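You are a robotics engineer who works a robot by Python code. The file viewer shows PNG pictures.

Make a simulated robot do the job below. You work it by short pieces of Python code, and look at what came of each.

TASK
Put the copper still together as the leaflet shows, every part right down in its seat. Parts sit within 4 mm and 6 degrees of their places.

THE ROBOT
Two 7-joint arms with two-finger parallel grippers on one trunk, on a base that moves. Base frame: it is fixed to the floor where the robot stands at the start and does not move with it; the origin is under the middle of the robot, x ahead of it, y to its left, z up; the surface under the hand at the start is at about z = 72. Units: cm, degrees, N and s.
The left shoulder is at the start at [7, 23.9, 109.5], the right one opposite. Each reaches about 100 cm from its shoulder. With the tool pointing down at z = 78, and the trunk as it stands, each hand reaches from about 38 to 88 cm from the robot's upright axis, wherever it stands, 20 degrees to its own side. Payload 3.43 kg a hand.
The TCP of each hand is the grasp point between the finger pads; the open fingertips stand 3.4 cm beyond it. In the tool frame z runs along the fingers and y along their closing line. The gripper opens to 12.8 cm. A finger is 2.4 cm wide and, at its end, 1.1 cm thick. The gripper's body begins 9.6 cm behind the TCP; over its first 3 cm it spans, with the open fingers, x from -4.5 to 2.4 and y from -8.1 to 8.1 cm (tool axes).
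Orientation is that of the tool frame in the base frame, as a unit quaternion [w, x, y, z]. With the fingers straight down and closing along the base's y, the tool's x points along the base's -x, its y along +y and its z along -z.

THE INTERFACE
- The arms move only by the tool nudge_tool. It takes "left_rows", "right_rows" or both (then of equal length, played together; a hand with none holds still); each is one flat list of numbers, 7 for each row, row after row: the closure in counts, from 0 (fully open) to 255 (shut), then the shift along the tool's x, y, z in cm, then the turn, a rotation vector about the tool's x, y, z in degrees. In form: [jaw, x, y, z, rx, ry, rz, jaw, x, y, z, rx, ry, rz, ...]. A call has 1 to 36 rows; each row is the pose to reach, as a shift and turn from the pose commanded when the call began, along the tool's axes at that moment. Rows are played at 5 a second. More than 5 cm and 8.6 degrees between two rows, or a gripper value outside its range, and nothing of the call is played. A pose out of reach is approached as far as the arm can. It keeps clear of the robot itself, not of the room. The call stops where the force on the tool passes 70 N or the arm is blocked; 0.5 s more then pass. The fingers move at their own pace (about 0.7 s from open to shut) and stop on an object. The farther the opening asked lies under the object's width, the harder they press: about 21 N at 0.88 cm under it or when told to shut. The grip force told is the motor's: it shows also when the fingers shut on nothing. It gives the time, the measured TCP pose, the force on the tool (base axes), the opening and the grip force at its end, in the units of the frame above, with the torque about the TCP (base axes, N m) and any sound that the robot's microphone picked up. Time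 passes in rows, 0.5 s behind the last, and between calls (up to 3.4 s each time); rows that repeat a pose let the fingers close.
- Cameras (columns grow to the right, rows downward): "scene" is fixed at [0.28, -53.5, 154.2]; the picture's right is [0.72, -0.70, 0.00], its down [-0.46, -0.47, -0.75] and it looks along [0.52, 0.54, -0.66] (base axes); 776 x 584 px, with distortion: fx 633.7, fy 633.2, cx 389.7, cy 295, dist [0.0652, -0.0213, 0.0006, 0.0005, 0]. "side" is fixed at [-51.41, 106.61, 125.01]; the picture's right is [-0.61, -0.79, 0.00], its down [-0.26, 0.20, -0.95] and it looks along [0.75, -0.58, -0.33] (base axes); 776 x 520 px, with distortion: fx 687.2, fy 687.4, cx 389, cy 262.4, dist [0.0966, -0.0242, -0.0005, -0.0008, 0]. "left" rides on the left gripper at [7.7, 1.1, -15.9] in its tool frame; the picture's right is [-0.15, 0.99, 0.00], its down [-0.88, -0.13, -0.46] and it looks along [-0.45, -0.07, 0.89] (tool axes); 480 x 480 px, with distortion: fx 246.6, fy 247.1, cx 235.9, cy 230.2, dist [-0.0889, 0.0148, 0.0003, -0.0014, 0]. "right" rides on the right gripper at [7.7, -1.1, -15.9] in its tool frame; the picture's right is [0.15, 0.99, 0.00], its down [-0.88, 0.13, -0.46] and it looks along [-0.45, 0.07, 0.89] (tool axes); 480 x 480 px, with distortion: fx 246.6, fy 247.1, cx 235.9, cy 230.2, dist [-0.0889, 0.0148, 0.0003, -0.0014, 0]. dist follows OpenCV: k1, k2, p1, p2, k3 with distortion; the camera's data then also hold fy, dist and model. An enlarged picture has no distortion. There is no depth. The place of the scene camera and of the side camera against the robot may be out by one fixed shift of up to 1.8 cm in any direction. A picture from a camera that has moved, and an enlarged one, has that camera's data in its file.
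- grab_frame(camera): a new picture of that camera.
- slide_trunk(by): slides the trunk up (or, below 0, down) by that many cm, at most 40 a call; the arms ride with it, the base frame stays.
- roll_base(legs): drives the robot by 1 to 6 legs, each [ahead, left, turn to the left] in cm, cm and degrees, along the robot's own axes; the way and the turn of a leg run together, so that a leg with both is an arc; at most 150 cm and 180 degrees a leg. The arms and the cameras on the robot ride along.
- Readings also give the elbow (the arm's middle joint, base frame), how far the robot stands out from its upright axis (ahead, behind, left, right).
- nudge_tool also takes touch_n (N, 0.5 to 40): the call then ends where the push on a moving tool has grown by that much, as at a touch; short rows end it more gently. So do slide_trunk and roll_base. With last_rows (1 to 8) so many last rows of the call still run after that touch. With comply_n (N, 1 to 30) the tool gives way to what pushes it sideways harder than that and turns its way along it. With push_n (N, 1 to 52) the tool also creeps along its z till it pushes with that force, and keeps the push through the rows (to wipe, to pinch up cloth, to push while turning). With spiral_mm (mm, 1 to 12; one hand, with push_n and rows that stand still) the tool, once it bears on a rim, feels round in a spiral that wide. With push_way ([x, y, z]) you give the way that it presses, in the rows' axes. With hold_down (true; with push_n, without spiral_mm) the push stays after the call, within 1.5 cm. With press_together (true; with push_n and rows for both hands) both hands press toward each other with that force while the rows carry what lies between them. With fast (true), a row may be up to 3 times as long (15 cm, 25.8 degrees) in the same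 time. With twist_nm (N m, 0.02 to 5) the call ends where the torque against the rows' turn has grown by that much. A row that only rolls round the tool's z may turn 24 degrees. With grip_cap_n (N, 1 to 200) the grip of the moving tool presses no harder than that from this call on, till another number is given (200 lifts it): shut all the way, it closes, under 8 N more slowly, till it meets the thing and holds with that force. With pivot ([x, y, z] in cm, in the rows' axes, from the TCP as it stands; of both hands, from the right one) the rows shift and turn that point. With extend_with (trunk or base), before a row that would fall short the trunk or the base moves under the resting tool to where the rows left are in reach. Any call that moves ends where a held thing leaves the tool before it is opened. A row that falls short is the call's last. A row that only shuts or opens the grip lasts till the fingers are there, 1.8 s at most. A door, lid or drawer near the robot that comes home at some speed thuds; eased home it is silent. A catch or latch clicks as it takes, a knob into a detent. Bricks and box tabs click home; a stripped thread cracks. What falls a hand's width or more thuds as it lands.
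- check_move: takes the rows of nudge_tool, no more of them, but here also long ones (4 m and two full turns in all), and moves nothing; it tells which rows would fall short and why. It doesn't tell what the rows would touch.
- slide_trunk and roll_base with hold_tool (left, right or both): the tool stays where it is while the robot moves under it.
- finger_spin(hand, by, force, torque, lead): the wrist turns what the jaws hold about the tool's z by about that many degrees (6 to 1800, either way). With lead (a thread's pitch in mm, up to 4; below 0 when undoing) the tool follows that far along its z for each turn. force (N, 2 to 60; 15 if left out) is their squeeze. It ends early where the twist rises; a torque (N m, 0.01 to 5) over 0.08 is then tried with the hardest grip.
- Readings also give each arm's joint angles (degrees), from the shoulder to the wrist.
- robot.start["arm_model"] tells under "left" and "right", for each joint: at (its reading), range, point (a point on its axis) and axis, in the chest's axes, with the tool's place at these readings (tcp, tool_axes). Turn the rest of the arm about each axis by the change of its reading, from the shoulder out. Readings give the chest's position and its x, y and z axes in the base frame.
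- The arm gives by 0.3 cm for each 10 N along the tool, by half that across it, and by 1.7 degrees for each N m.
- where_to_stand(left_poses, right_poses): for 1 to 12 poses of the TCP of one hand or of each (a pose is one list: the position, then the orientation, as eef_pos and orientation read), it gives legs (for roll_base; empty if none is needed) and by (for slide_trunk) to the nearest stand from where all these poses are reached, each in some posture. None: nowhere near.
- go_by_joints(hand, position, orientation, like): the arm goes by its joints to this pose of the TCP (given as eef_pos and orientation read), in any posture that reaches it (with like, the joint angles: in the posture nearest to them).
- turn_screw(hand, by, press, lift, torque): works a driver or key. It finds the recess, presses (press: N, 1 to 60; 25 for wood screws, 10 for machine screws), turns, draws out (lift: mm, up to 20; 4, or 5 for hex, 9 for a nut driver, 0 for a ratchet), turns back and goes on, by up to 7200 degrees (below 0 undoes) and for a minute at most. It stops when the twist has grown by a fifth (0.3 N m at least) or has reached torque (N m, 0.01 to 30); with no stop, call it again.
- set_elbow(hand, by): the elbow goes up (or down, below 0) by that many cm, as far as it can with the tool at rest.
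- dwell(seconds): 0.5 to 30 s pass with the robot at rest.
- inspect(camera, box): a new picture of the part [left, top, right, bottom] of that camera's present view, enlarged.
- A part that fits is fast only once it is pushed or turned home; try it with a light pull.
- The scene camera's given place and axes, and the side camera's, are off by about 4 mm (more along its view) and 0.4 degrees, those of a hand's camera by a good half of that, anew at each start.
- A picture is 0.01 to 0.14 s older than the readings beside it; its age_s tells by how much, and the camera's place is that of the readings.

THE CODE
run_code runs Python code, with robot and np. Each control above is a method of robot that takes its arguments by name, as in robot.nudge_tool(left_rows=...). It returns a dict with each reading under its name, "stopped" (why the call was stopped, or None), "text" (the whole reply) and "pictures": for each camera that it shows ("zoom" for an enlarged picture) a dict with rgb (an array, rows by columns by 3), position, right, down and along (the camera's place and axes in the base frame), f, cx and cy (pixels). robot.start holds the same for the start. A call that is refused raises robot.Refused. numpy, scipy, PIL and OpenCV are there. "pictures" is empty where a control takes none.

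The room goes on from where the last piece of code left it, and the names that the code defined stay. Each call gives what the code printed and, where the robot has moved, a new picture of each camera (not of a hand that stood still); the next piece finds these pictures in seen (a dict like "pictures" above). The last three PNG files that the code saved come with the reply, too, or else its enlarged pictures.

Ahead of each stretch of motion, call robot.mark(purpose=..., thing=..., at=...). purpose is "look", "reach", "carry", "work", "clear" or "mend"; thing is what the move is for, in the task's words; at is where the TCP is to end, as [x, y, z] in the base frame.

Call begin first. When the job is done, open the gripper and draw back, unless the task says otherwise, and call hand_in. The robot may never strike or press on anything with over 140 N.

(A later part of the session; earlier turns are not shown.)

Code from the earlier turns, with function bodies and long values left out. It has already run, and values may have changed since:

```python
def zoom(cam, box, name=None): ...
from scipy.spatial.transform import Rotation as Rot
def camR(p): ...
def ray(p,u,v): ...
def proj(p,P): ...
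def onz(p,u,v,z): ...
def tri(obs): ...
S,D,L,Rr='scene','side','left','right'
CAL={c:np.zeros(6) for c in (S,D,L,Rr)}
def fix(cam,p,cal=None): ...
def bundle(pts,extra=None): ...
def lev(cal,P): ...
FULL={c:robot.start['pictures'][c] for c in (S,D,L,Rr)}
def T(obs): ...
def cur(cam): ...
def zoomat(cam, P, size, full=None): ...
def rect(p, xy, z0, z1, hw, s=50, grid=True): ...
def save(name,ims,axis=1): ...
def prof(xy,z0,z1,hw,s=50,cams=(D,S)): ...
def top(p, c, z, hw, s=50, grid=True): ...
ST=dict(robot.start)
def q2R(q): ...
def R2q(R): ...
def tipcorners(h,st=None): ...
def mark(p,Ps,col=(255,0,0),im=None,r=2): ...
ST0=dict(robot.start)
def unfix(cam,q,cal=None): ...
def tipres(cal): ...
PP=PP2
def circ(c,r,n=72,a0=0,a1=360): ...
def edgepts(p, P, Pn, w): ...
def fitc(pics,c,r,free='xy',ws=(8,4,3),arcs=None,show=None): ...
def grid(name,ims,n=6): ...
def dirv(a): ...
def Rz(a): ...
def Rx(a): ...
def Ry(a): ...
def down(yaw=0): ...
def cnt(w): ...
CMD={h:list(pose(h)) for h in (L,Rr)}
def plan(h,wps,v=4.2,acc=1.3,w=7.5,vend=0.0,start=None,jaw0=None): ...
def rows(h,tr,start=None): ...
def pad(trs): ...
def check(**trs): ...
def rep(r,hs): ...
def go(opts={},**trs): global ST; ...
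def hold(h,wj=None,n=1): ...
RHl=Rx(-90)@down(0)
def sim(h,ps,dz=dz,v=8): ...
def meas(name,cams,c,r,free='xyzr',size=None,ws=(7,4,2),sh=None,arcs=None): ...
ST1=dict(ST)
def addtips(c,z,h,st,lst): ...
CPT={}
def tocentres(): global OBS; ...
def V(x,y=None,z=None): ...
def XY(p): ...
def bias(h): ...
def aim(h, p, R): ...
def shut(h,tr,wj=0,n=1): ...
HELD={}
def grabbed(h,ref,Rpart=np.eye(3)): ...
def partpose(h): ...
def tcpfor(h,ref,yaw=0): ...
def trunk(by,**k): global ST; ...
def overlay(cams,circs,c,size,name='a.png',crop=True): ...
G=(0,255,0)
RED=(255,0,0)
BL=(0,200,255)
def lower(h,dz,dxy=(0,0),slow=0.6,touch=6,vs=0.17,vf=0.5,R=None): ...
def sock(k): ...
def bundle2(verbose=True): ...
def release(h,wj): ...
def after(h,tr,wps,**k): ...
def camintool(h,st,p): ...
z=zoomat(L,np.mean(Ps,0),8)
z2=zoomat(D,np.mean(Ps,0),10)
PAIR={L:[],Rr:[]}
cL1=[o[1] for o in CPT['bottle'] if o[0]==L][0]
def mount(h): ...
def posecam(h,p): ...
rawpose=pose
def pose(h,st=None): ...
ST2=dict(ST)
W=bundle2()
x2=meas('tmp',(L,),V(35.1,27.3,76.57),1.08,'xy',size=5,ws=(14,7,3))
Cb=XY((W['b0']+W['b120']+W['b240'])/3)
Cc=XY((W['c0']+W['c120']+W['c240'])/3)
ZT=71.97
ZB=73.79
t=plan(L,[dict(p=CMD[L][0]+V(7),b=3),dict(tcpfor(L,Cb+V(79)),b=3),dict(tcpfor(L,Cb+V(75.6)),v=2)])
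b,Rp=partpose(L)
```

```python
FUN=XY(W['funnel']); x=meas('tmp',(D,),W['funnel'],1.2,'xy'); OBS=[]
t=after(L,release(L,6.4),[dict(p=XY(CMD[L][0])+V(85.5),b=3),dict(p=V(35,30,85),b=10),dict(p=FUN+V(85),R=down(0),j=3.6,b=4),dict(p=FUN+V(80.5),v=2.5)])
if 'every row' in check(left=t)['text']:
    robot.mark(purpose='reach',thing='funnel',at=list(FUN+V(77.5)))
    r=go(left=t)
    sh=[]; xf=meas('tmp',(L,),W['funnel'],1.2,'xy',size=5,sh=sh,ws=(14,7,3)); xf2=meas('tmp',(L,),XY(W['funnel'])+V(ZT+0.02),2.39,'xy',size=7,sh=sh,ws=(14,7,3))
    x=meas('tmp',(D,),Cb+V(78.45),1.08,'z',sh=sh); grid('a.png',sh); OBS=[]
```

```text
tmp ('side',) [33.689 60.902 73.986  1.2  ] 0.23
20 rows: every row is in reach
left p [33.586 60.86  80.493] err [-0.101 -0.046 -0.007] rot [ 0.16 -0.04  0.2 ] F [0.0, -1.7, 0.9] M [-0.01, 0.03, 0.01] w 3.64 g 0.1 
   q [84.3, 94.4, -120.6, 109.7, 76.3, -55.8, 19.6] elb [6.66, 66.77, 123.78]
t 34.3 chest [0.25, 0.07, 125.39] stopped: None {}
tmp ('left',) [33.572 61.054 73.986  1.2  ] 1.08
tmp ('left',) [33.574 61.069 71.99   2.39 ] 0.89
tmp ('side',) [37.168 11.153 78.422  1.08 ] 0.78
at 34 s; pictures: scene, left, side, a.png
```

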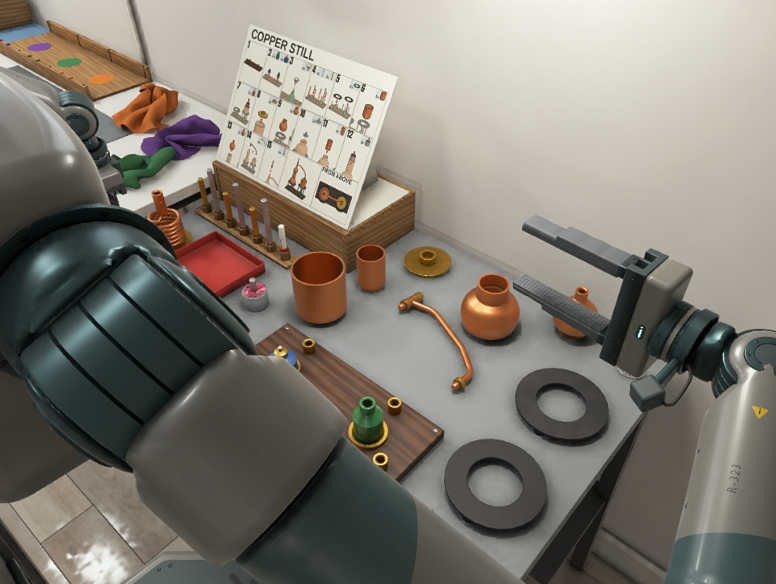

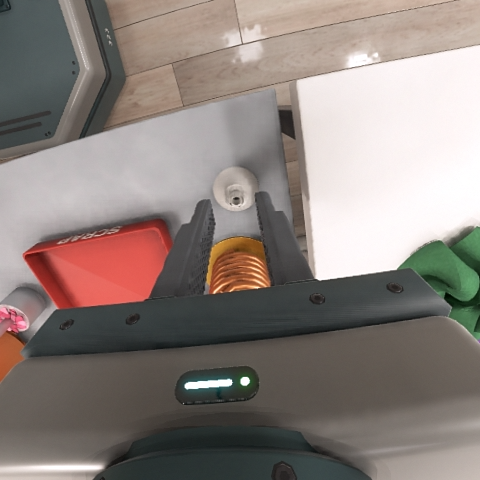

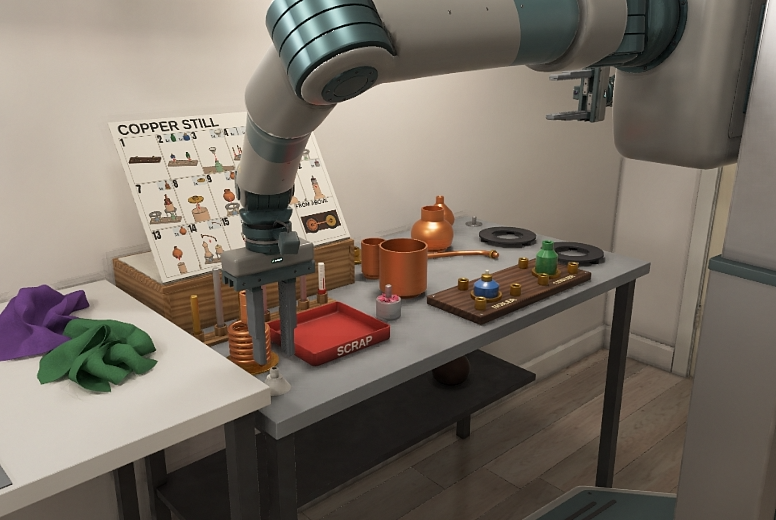

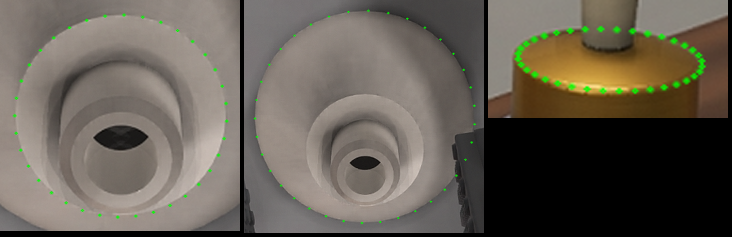

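```python
def rel(h,target,R=None):
    # command for a target given in the frame of the present measured pose
    p,Rm=pose(h); d=dict(p=CMD[h][0]+np.array(target)-p)
    if R is not None: d['R']=R@Rm.T@CMD[h][1]
    return d
t=shut(L,plan(L,[dict(rel(L,XY(xf2)+V(77.5)),v=1.5)],acc=0.7))
r=go(left=t)
xf2=meas('tmp',(L,),XY(xf2)+V(ZT+0.02),2.39,'xy',size=7,ws=(14,7,3)); OBS=[]; grabbed(L,XY(xf2)+V(ZT))
HP=V(48,-4,105)
tl=plan(L,[dict(p=CMD[L][0]+V(13),b=6),dict(p=HP-RHl@HELD[L][0],R=RHl)])
tr=plan(Rr,[dict(p=HP+V(0,-6.5,0),j=7.0)],v=1.5,acc=0.4)
tr=hold(Rr,n=max(0,len(tl)-len(tr)))+tr
if 1.2<r['left_gripper_width']<1.5 and 'every row' in check(left=tl,right=tr)['text']:
    robot.mark(purpose='carry',thing='funnel',at=list(HP-RHl@HELD[L][0]))
    r=go(left=tl,right=tr); print(partpose(L))
```

```text
left p [33.523 61.144 77.532] err [-0.153  0.029  0.025] rot [ 0.09 -0.03  0.21] F [-0.2, -0.1, 1.1] M [-0.01, 0.02, -0.03] w 1.16 g 21.2 
   q [81.2, 91.4, -122.8, 106.4, 76.0, -50.3, 20.2] elb [8.43, 66.95, 123.29]
t 36.1 chest [0.26, 0.07, 125.39] stopped: None {}
tmp ('left',) [33.449 61.177 71.99   2.39 ] 0.55
held [0.076 0.024 5.562]
at 36 s; pictures: scene, left, side, 322_zoom.png
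```

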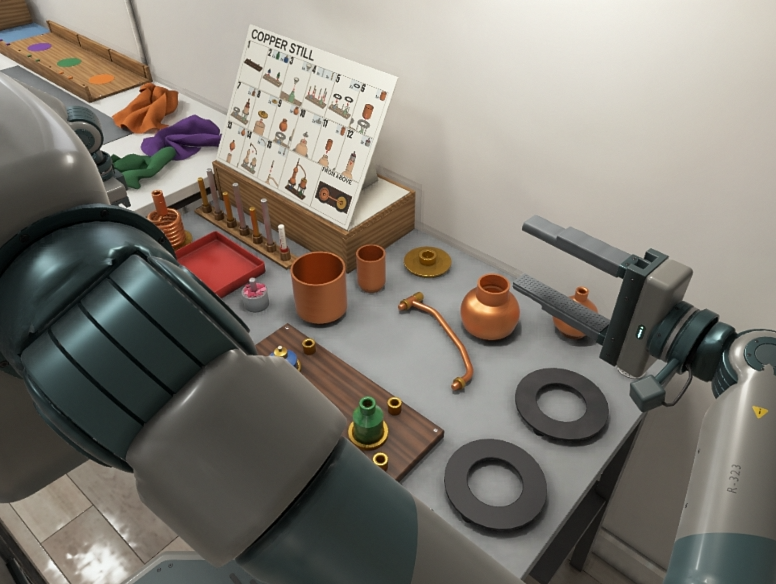

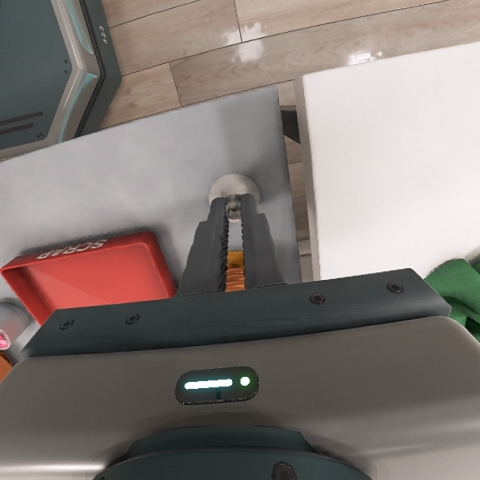

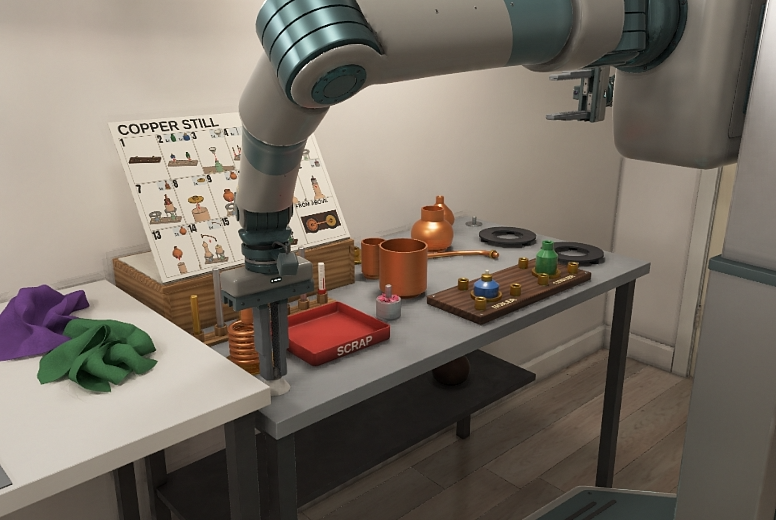

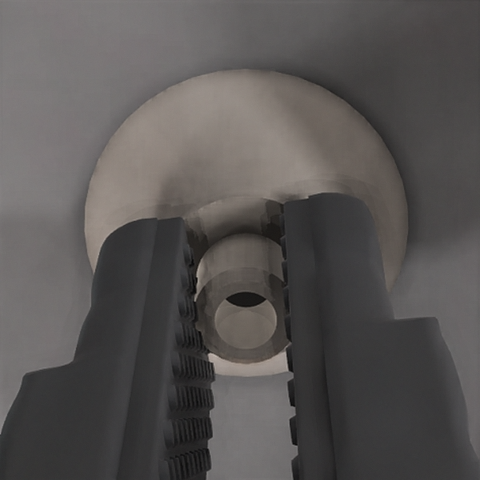

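```python
if 'every row' in check(left=tl,right=tr)['text']:
    robot.mark(purpose='carry',thing='funnel',at=list(HP-RHl@HELD[L][0]))
    r=go(left=tl,right=tr); b,Rp=partpose(L); print(b,Rp)
    ims=[]
    for cm in (Rr,S,L):
        p=zoomat(cm,b,10); ring=b+(circ([0,0,0],2.39,40))@Rp.T; ims.append(mark(p,ring,RED,r=1))
    save('a.png',ims)
```

```text
22 rows: every row is in reach
left p [ 48.12    1.661 104.942] err [ 0.044  0.098 -0.082] rot [ 0.24  0.01 -0.04] F [0.0, -0.3, -1.0] M [-0.03, 0.03, 0.0] w 1.24 g 21.5 
   q [44.6, 47.8, -64.5, 118.1, 141.5, -27.9, 8.9] elb [29.66, 53.34, 104.55]
right p [ 47.826 -10.616 104.975] err [-0.174 -0.116 -0.025] rot [ 0.07 -0.05  0.12] F [-0.3, -0.3, 0.1] M [-0.02, -0.01, -0.02] w 6.99 g 0.0 
   q [18.5, 41.5, -23.2, 116.2, -56.0, 56.2, -155.1] elb [20.26, -51.56, 95.07]
t 42.1 chest [0.37, -0.02, 125.53] stopped: None {}
[ 48.041  -3.901 104.895] [[ 1.     0.003  0.001]
 [-0.001  0.003  1.   ]
 [ 0.003 -1.     0.003]]
at 42 s; pictures: scene, right, left, side, a.png
```

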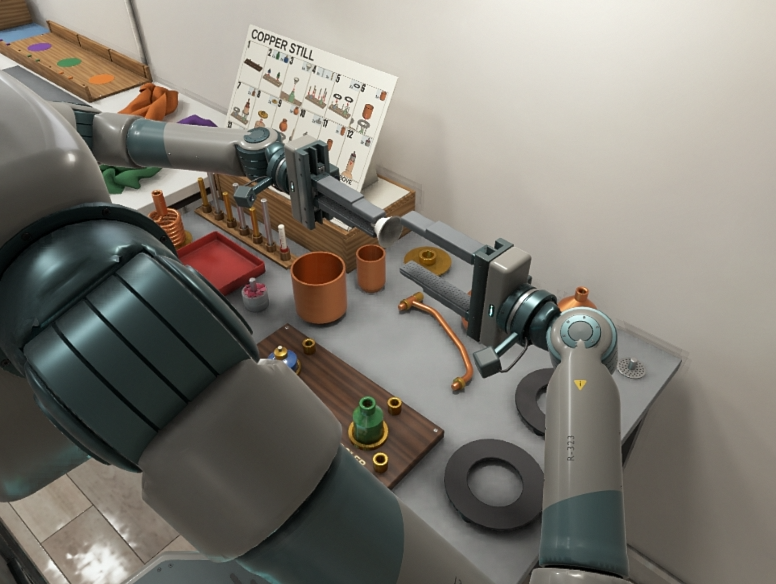

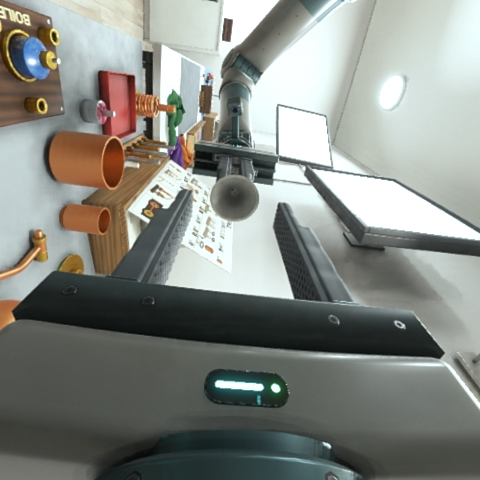

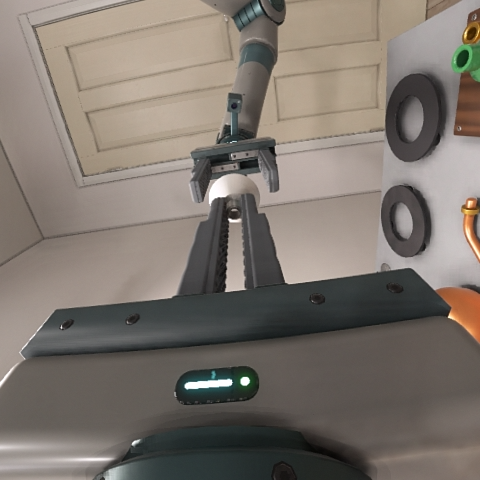

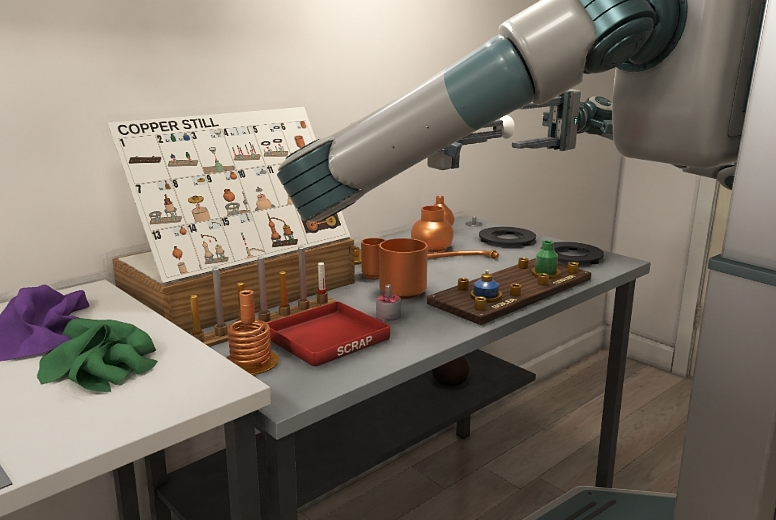

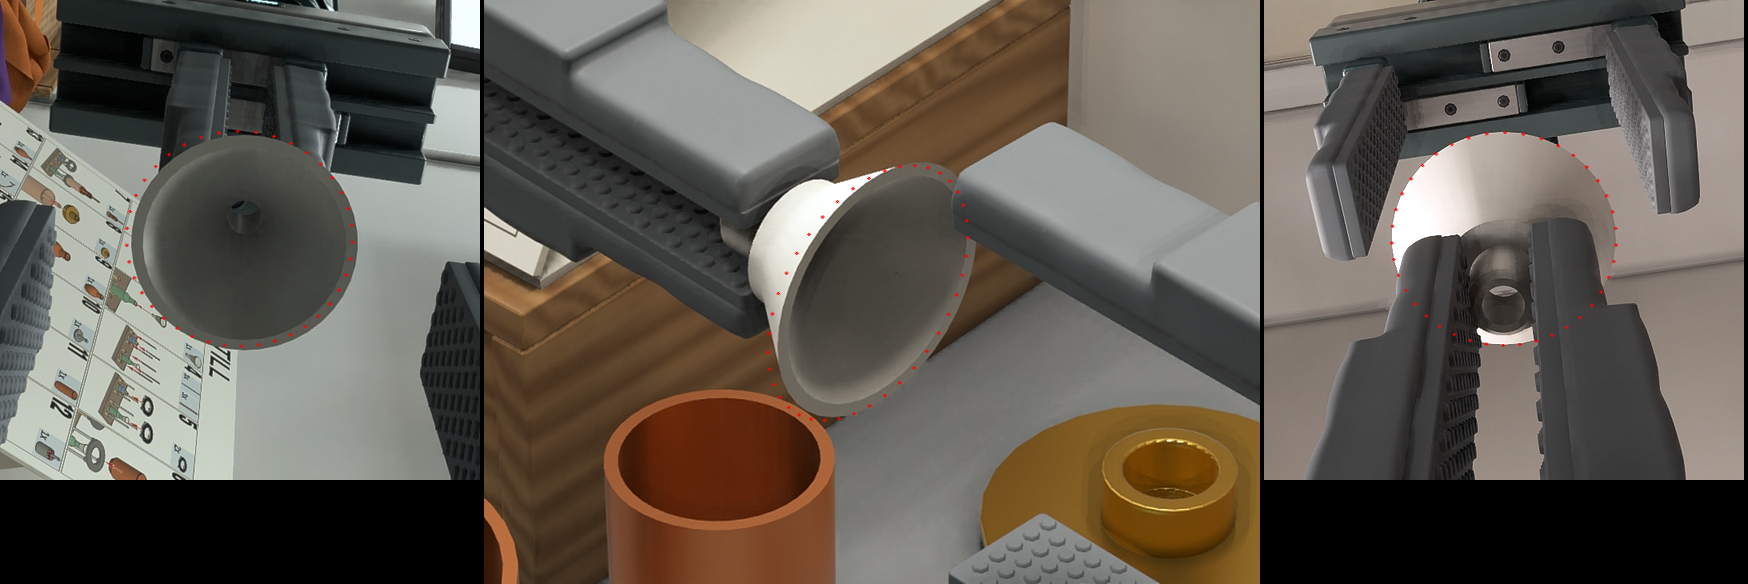

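```python
robot.mark(purpose='reach',thing='funnel',at=[48.1,-6.1,105.0])
t=shut(Rr,plan(Rr,[dict(p=V(48.2,-6.05,105.02),v=1.5)],acc=0.6))
r=go(right=t); rep(r,(L,))
b,Rp=partpose(L); ims=[]
for cm in (Rr,S,D):
    p=zoomat(cm,b,10); ring=b+(circ([0,0,0],2.39,40))@Rp.T; ims.append(mark(p,ring,RED,r=1))
save('a.png',ims)
```

```text
right p [ 48.204  -6.411 104.998] err [ 0.004 -0.361 -0.022] rot [0.06 0.21 0.  ] F [1.0, -0.4, -0.6] M [0.02, -0.03, -0.05] w 4.63 g 21.3 
   q [21.4, 37.8, -27.8, 117.5, -61.9, 52.4, -150.7] elb [22.24, -49.04, 94.14]
t 44.6 chest [0.38, 0.0, 125.53] stopped: None {}
left p [ 48.083   1.694 104.969] err [ 0.007  0.132 -0.055] rot [ 0.13  0.03 -0.1 ] F [-0.9, 0.6, 0.7] M [-0.08, 0.04, -0.05] w 1.24 g 21.3 
   q [44.5, 47.8, -64.4, 118.1, 141.7, -28.0, 8.8] elb [29.66, 53.34, 104.55]
t 44.6 chest [0.38, 0.0, 125.53] stopped: None {}
at 45 s; pictures: scene, right, side
```

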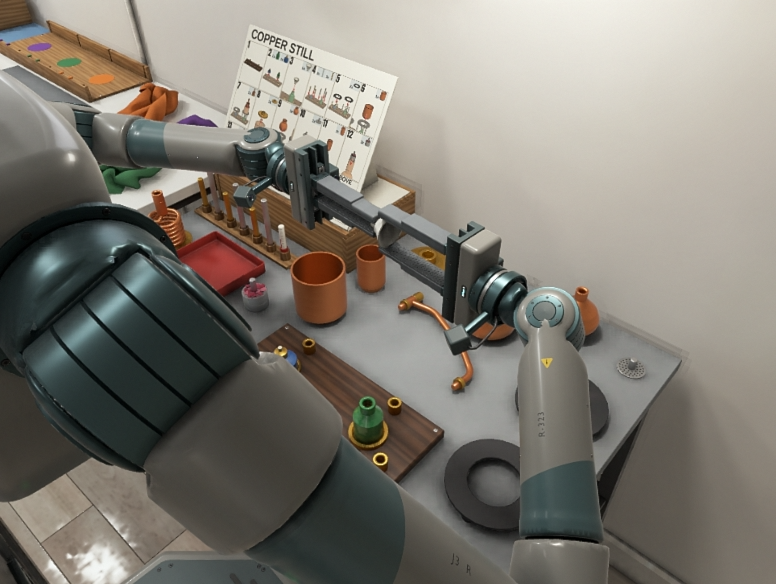

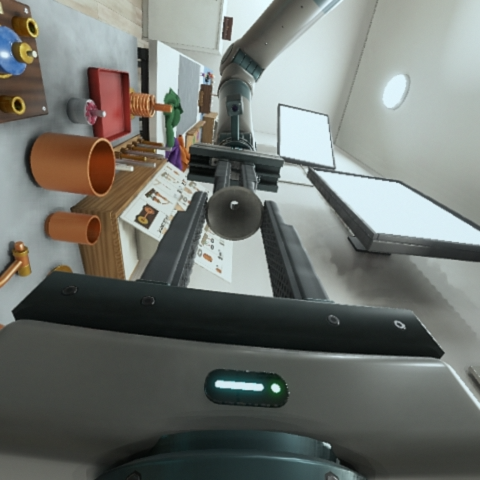

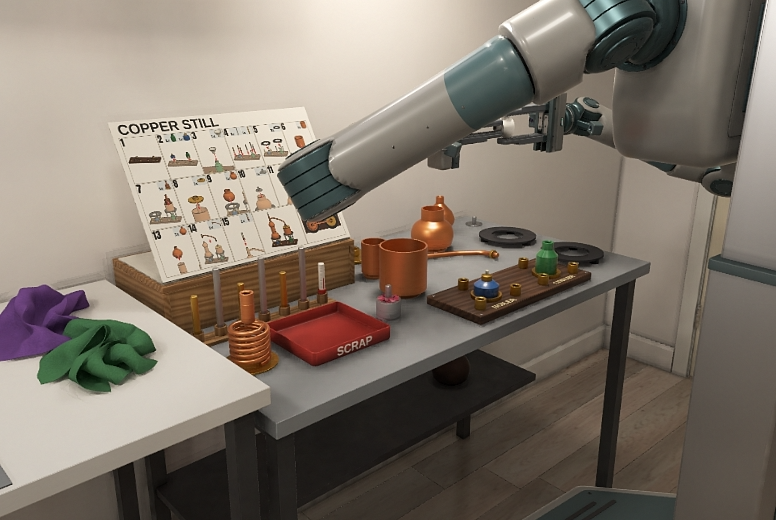

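```python
b,Rp=partpose(L)
Rf=Rp@Rx(180)          # upright funnel frame: z from the stem to the mouth
grabbed(Rr,b+V(0.07,0,0.1),Rf); print(HELD[Rr][1])
HELD[Rr][1]=down(0).T@np.eye(3) if np.degrees(Rot.from_matrix(HELD[Rr][1]@down(0)).magnitude())<1 else HELD[Rr][1]
print(HELD[Rr][1])
POST={k:PP[k]+V(0.03,-0.0,0) for k in ('st1','st2','st3','br1','br2','br3','thermo')}
BS=XY(W['bottleS'])+V(-0.03,0,0)
tl=after(L,release(L,3.2),[dict(p=CMD[L][0]+V(0,5,0),b=3),dict(p=XY(POST['st1'])+V(-1,-3,98),R=down(4),b=5),dict(p=XY(POST['st1'])+V(90),v=2.5)])
tr=plan(Rr,[dict(p=BS+V(1,-2,97),R=down(0),b=5),dict(p=BS+V(81.2+3.4+1.0)-down(0)@HELD[Rr][0],v=2.5)],w=6.5)
tr=hold(Rr,n=5)+tr
if 'every row' in check(left=tl,right=tr)['text']:
    robot.mark(purpose='carry',thing='funnel',at=list(BS+V(85.8)))
    r=go(left=tl,right=tr); b,Rp=partpose(Rr); print(b,Rp)
    overlay((S,D,Rr),[(b,2.39,RED),(b-Rp[:,2]*2.02,1.2,RED),(b-Rp[:,2]*3.3,0.675,RED),(BS+V(81.18),1.19,BL)],b-V(2),9)
```

```text
held [0.137 0.031 2.543]
[[-1.     0.007  0.002]
 [ 0.007  1.     0.   ]
 [-0.002  0.    -1.   ]]
[[-1.  0.  0.]
 [ 0.  1.  0.]
 [ 0.  0. -1.]]
26 rows: every row is in reach
left p [56.751 41.638 90.189] err [-0.195  0.034  0.189] rot [ 0.03 -0.07  0.  ] F [0.3, 0.1, 0.2] M [-0.03, 0.0, 0.01] w 3.23 g 0.1 
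   q [78.3, 62.4, -91.9, 102.0, 81.8, -79.1, 44.4] elb [29.33, 60.6, 120.75]
right p [38.78  -8.781 88.395] err [-0.011 -0.05   0.253] rot [ 0.15 -0.02 -0.25] F [0.0, 0.6, 0.6] M [-0.02, 0.0, 0.02] w 4.63 g 21.2 
   q [63.8, 29.7, -86.8, 133.2, -113.9, 97.9, -78.7] elb [41.58, -42.26, 108.51]
t 50.5 chest [0.52, 0.04, 125.48] stopped: None {}
[38.644 -8.743 85.853] [[ 1.     0.004 -0.   ]
 [-0.004  1.    -0.003]
 [ 0.     0.003  1.   ]]
at 51 s; pictures: scene, right, left, side, a.png
```

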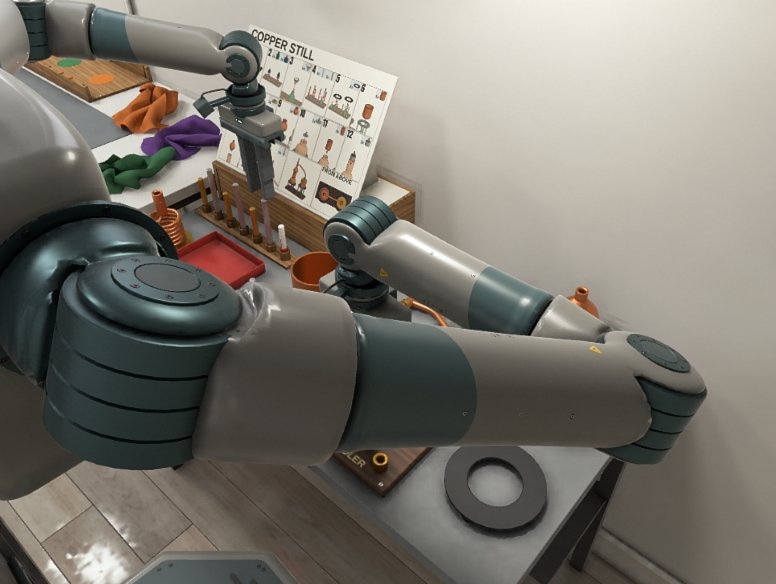

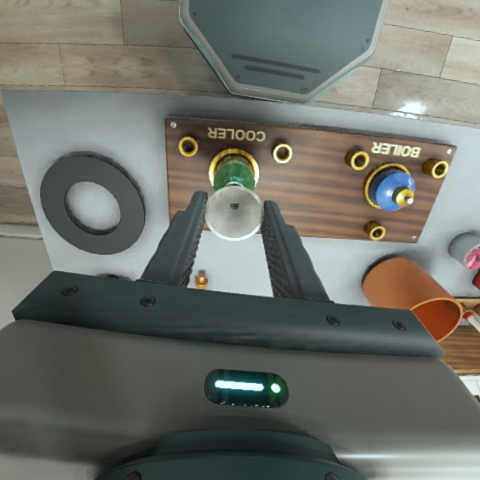

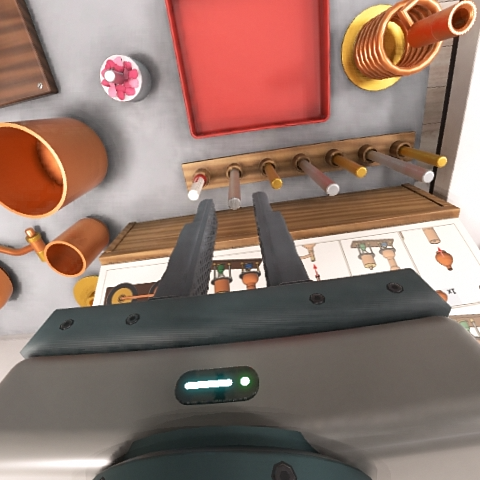

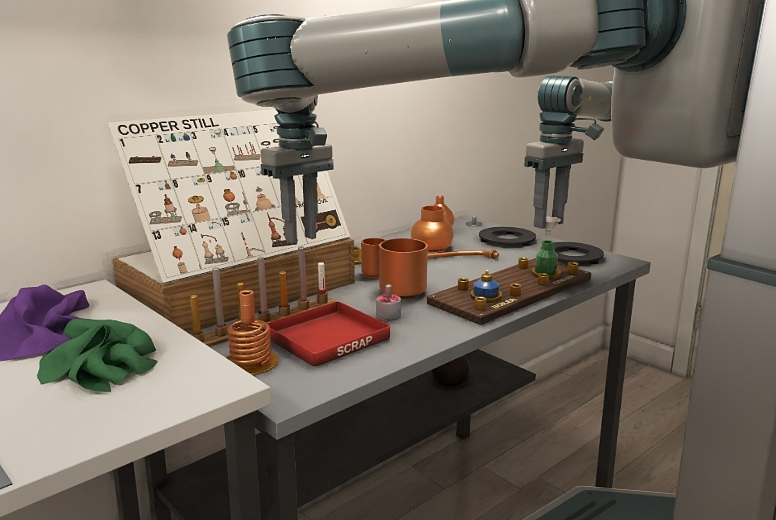

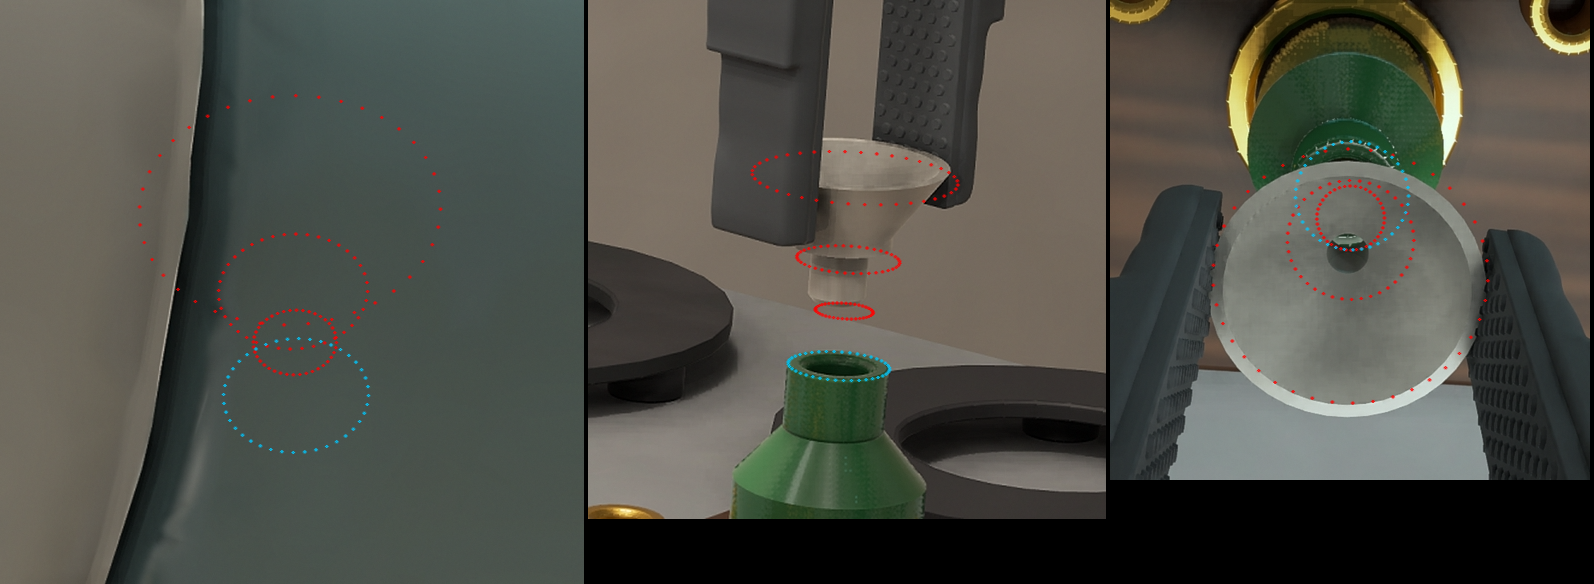

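```python
sh=[]
xr=meas('tmp',(D,Rr),b+V(0.1,0.05,0.3),2.39,'xyz',size=7,sh=sh,ws=(10,5,3))
xb=meas('tmp',(D,Rr),BS+V(81.18),1.19,'xyz',size=5,sh=sh,ws=(6,4,3),arcs=[(0,360),(110,250)])
for k in ('c120','c240','b240'):
    C=sock(k); x=meas(k,(Rr,),C,1.08,'xy',size=5,sh=sh,ws=(16,8,4)); print('   ',x[:2]-C[:2])
grid('b.png',sh); OBS=[]
save('a.png',rect(zoomat(D,BS+V(83),8),BS[:2],79,88,3,90))
```

```text
tmp ('side', 'right') [38.768 -8.781 86.153  2.39 ] 0.27
tmp ('side', 'right') [38.687 -8.815 81.161  1.19 ] 0.94
c120 ('right',) [35.005 -3.745 75.76   1.08 ] 1.52
    [-0.103 -0.134]
c240 ('right',) [ 35.788 -14.453  75.76    1.08 ] 1.04
    [-0.083 -0.148]
b240 ('right',) [34.38   5.498 75.76   1.08 ] 0.76
    [-0.082 -0.087]
at 51 s; pictures: b.png, a.png
```

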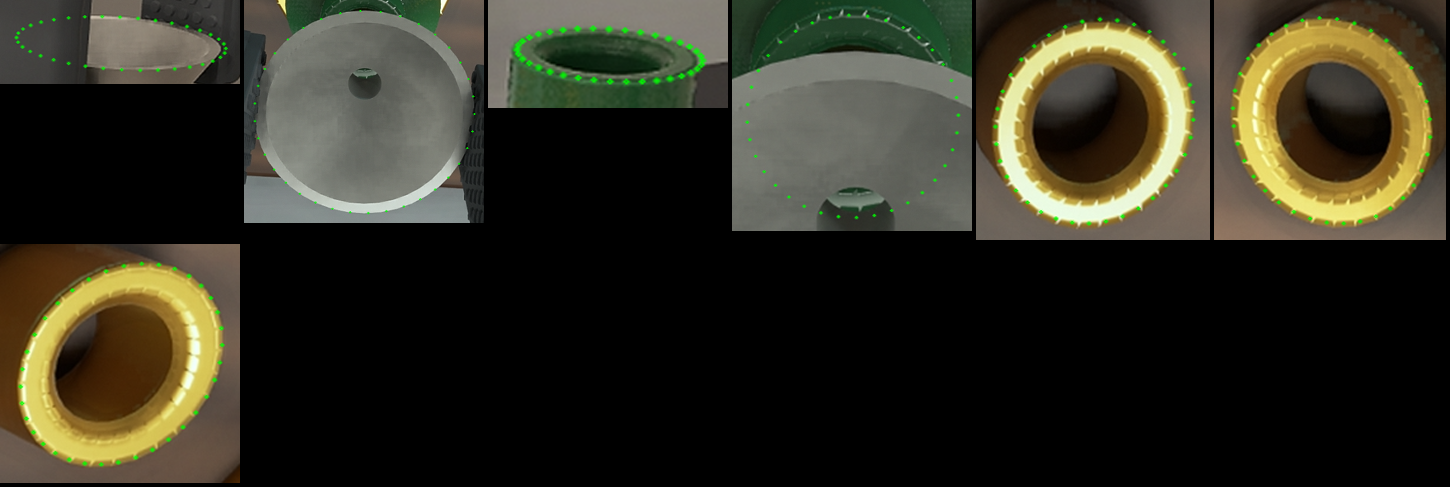

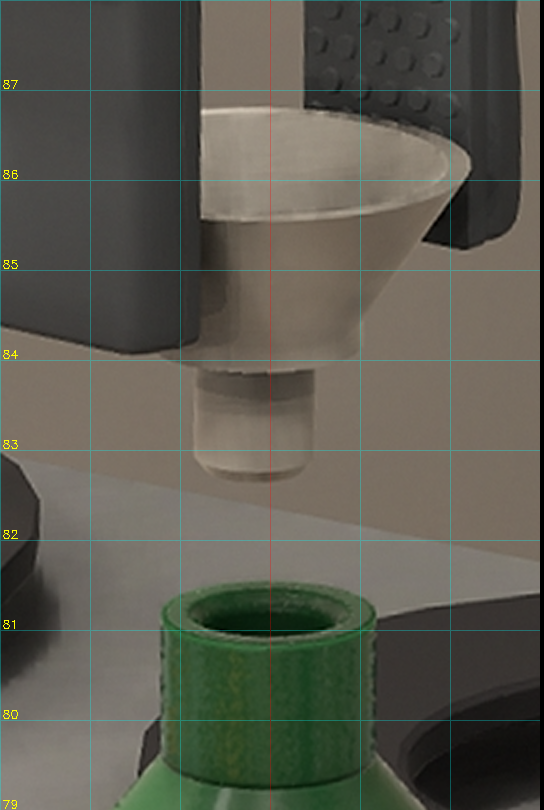

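```python
grabbed(Rr,V(38.75,-8.8,86.15))
r=lower(Rr,3.15,(-0.2,-0.03),touch=4)
save('a.png',[rect(zoomat(D,BS+V(83),8),BS[:2],79,86,3,90),zoomat(Rr,BS+V(83),8)['rgb']])
```

```text
held [ 0.031 -0.025  2.245]
right p [38.659 -8.684 85.382] err [0.068 0.077 0.389] rot [ 0.06 -0.08 -0.29] F [-0.2, -0.4, 0.3] M [-0.07, -0.01, 0.02] w 4.63 g 21.3 
   q [61.3, 29.7, -89.0, 131.4, -118.0, 96.2, -79.9] elb [41.27, -42.19, 107.05]
t 53.2 chest [0.53, 0.03, 125.47] stopped: stopped in row 10 (right hand): the force on the tool changed by as much as was asked; the commanded pose now lies on the row's line, as far along as the tool got {}
part at [38.631 -8.706 83.137]
at 53 s; pictures: scene, right, side, a.png
```

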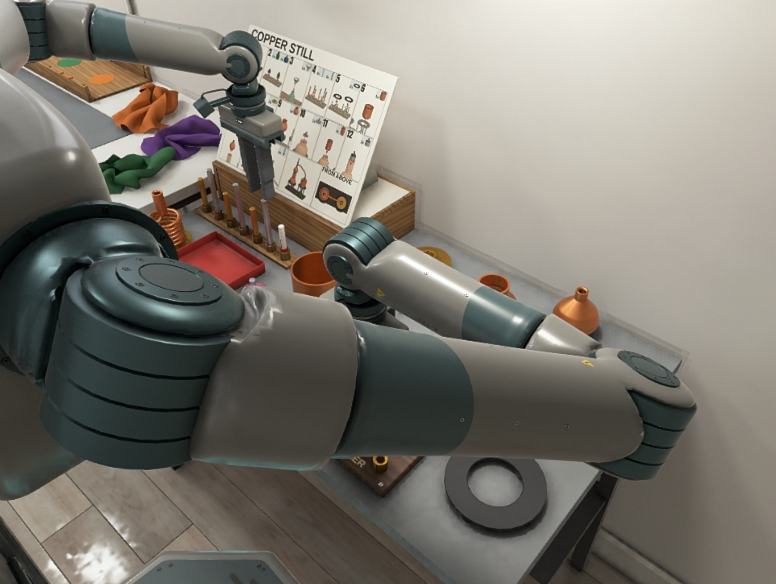

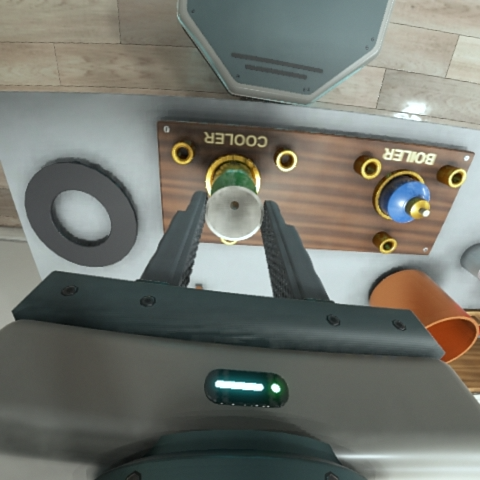

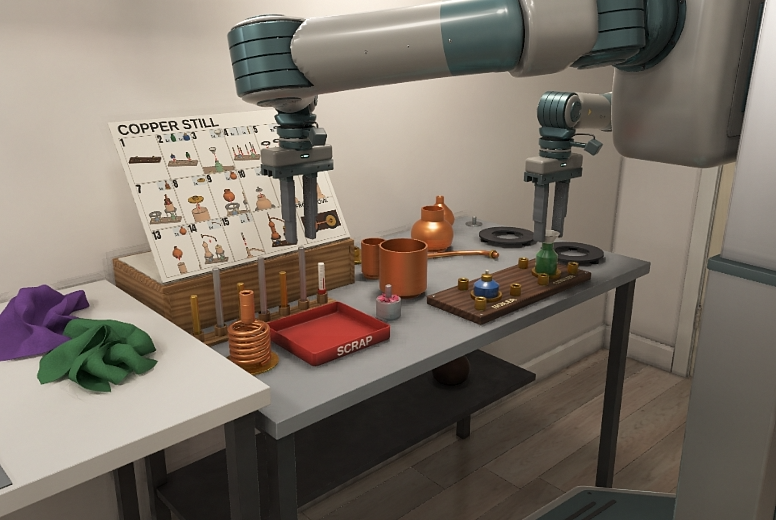

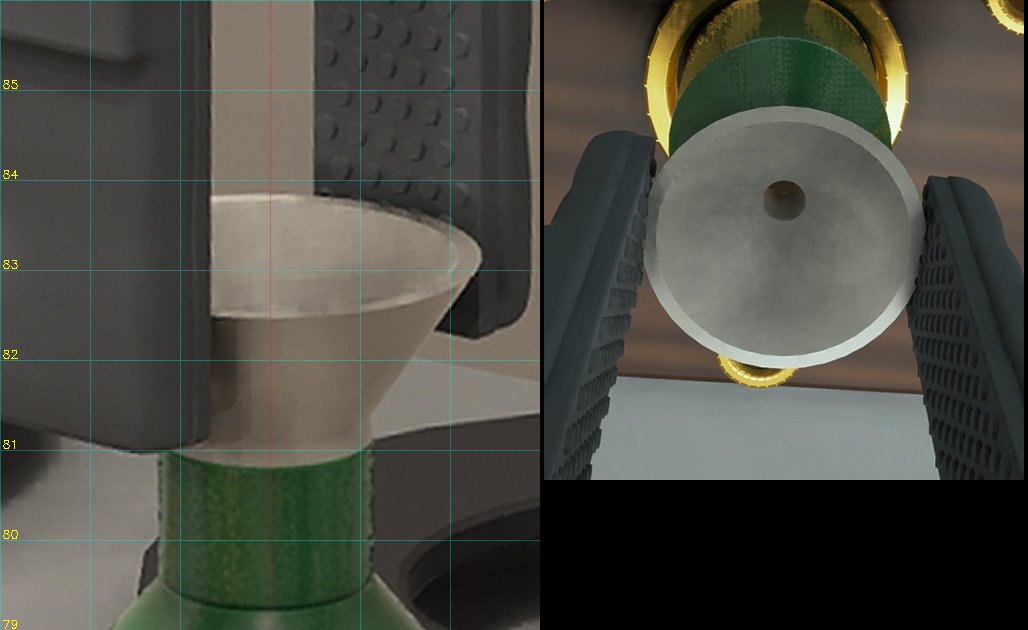

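```python
def measpost(name,z,sh=None):
    return meas('tmp',(L,),XY(POST[name])+V(z-0.1),0.6,'xy',size=4,sh=sh,ws=(22,10,4),arcs=[(0,360)])
sh=[]; x=measpost('st1',85.17,sh); grid('b.png',sh); OBS=[]
RF=XY(W['ringF']); RN=XY(W['ringN'])
tr=after(Rr,release(Rr,6.4),[dict(p=XY(CMD[Rr][0])+V(92),b=4),dict(p=RF+5.6*dirv(-56)+V(86),R=down(34),j=6.0,b=4),dict(p=RF+5.6*dirv(-56)+V(80),v=2.5)])
print(x[:2]-POST['st1'][:2], pose(L)[0])
check(right=tr)
```

```text
tmp ('left',) [56.919 41.625 85.07   0.6  ] 0.18
[-0.027  0.021] [56.765 41.625 90.166]
17 rows: right hand would fall short: row 14, 15, 16, 17 (row 14: joint 7 at its end (1 is at the shoulder); short by 0.4 cm and 0.0 degrees; another posture of the arm reaches the last pose; with extend_with the robot looks for a place from which the rows are in reach)
at 53 s; pictures: scene, side, b.png
```

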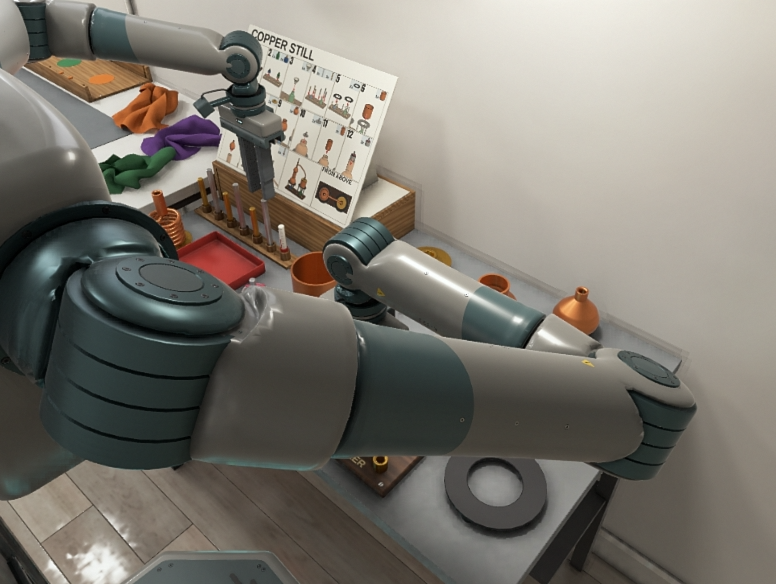

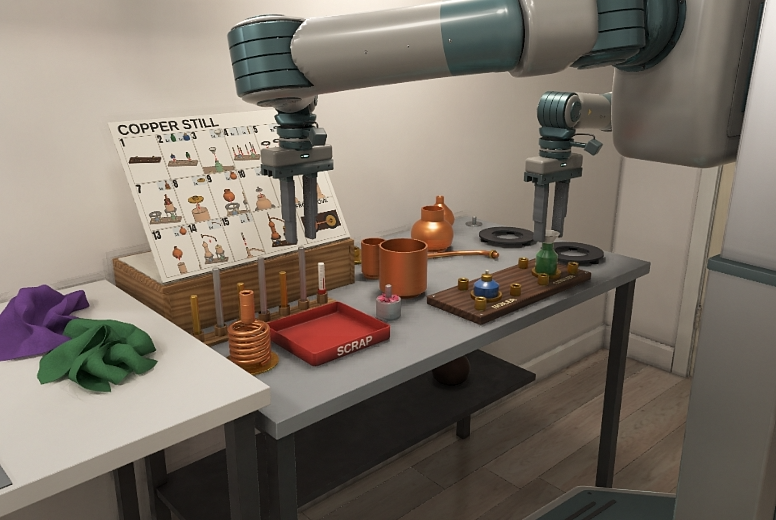

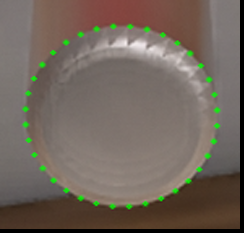

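```python
tr=after(Rr,release(Rr,6.4),[dict(p=XY(CMD[Rr][0])+V(92),b=4),dict(p=RF+5.6*dirv(64)+V(86),R=down(-26),j=6.0,b=4),dict(p=RF+5.6*dirv(64)+V(80),v=2.5)])
tl=plan(L,[dict(rel(L,XY(x)+V(83.5)),v=2)],acc=0.7)
tl=shut(L,hold(L,n=max(0,len(tr)-len(tl)-4))+tl,n=4)
if 'every row' in check(left=tl,right=tr)['text']:
    robot.mark(purpose='reach',thing='steel post',at=list(XY(x)+V(83.5)))
    r=go(left=tl,right=tr)
    sh=[]; x=meas('tmp',(L,),XY(x)+V(85.07),0.6,'xy',size=4,sh=sh,ws=(25,10,4)); 
    meas('tmp',(S,D),BS+V(83.2),2.39,'xyz',sh=sh); OBS=[]; grid('b.png',sh)
    grabbed(L,XY(x)+V(72.7))
```

```text
16 rows: every row is in reach
left p [56.989 41.624 83.634] err [-0.11   0.019  0.301] rot [ 0.06  0.11 -0.  ] F [-1.2, -0.1, 3.2] M [0.01, 0.03, 0.01] w 1.16 g 21.5 
   q [72.0, 60.1, -92.9, 97.6, 78.2, -72.9, 43.4] elb [29.76, 59.28, 118.0]
right p [ 67.965 -20.638  80.038] err [-0.065  0.119  0.038] rot [ 0.07 -0.01  0.22] F [0.0, 0.4, 0.4] M [0.01, 0.0, -0.01] w 6.01 g 0.1 
   q [65.2, 30.0, -80.9, 76.7, -110.2, 81.4, -107.9] elb [42.34, -42.88, 110.07]
t 57.7 chest [0.51, 0.07, 125.7] stopped: None {}
tmp ('left',) [56.965 41.636 85.07   0.6  ] 0.27
tmp ('scene', 'side') [38.668 -8.717 83.176  2.39 ] 0.09
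held [ 0.002  0.001 10.934]
at 58 s; pictures: scene, right, left, side, b.png
```

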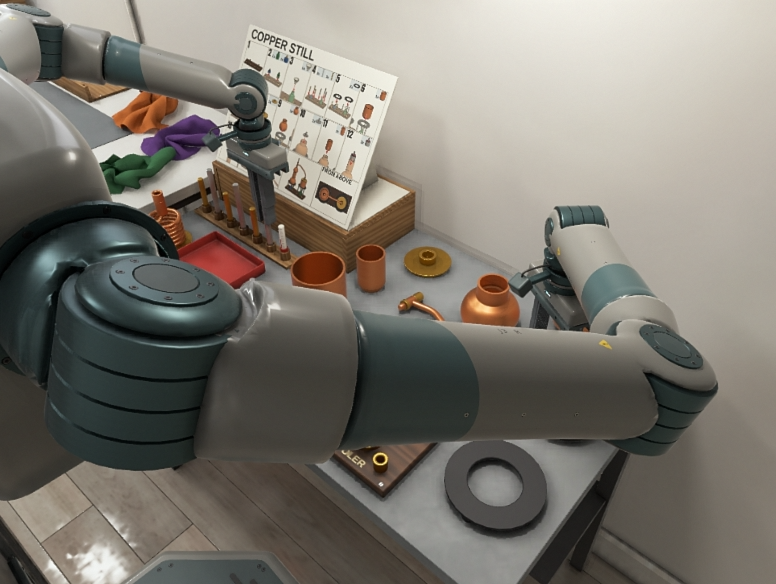

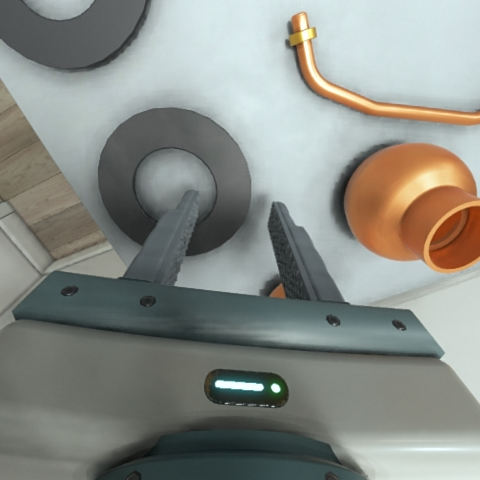

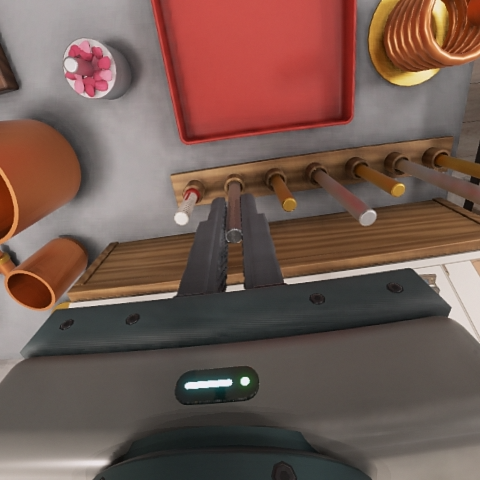

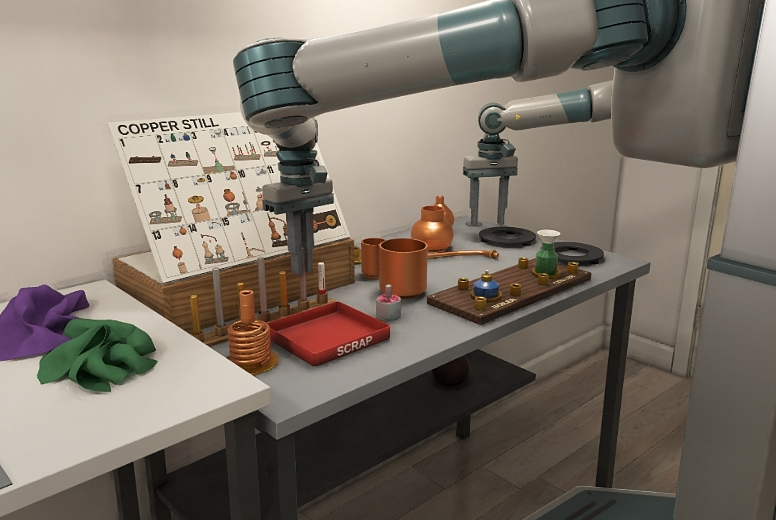

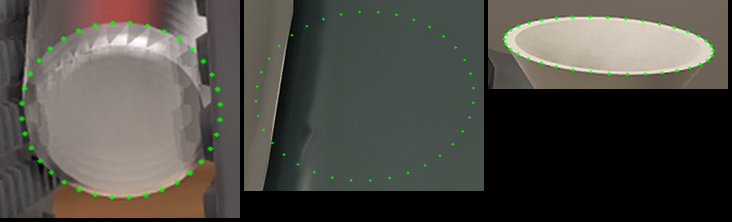

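```python
OFF=V(-0.1,-0.09,0)   # the hands see the board this much off the fixed cameras' fit
def carrypost(k,what,zc,yw=4):
    C=XY(sock(k))+OFF; p0=CMD[L][0]; zb=partpose(L)[0][2]
    t=plan(L,[dict(p=p0+V(2.2),v=1.5,b=0.01),dict(p=p0+V(zc+1.5-zb),b=6),dict(tcpfor(L,C+V(zc+1),yw-4),b=3.5),dict(tcpfor(L,C+V(76.8),yw-4),v=2.5)])
    if 'every row' not in check(left=t)['text']: return None
    robot.mark(purpose='carry',thing=what,at=list(tcpfor(L,C+V(ZB),yw-4)['p']))
    return go(left=t)
def looksock(k):
    global OBS
    b,Rp=partpose(L); C=sock(k); sh=[]
    x=meas('tmp',(L,),C+OFF,1.08,'xy',size=4.5,sh=sh,ws=(18,9,4),arcs=[(95,275)]); OBS=[]
    d=x[:2]-b[:2]; print('post end',b,'socket',x[:3],'to go',d)
    p=zoomat(L,C+V(0.8),5); im=mark(p,circ(x[:3],1.08,40),G,r=1)
    for dz in (0.1,2): im=mark(p,circ(b+Rp[:,2]*dz,0.6,30),RED,im,1)
    save('a.png',[im,rect(zoomat(D,C+V(1.5),7),C[:2],74,80,2,80)])
    return d,b
r=carrypost('c240','steel post',84.5)
if r: d,b=looksock('c240')
```

```text
25 rows: every row is in reach
left p [ 35.57  -14.503  87.823] err [-0.225 -0.096  0.089] rot [0.12 0.07 0.06] F [-0.2, -0.1, -1.9] M [0.0, 0.0, 0.04] w 1.16 g 21.0 
   q [74.2, -4.9, -99.2, 110.5, 72.5, -88.5, 120.8] elb [47.35, 17.14, 113.37]
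t 63.8 chest [0.62, -0.1, 125.34] stopped: None {}
tmp ('left',) [ 35.776 -14.423  75.76    1.08 ] 0.5
post end [ 35.533 -14.467  76.889] socket [ 35.776 -14.423  75.76 ] to go [0.243 0.044]
at 64 s; pictures: scene, left, side, a.png
```

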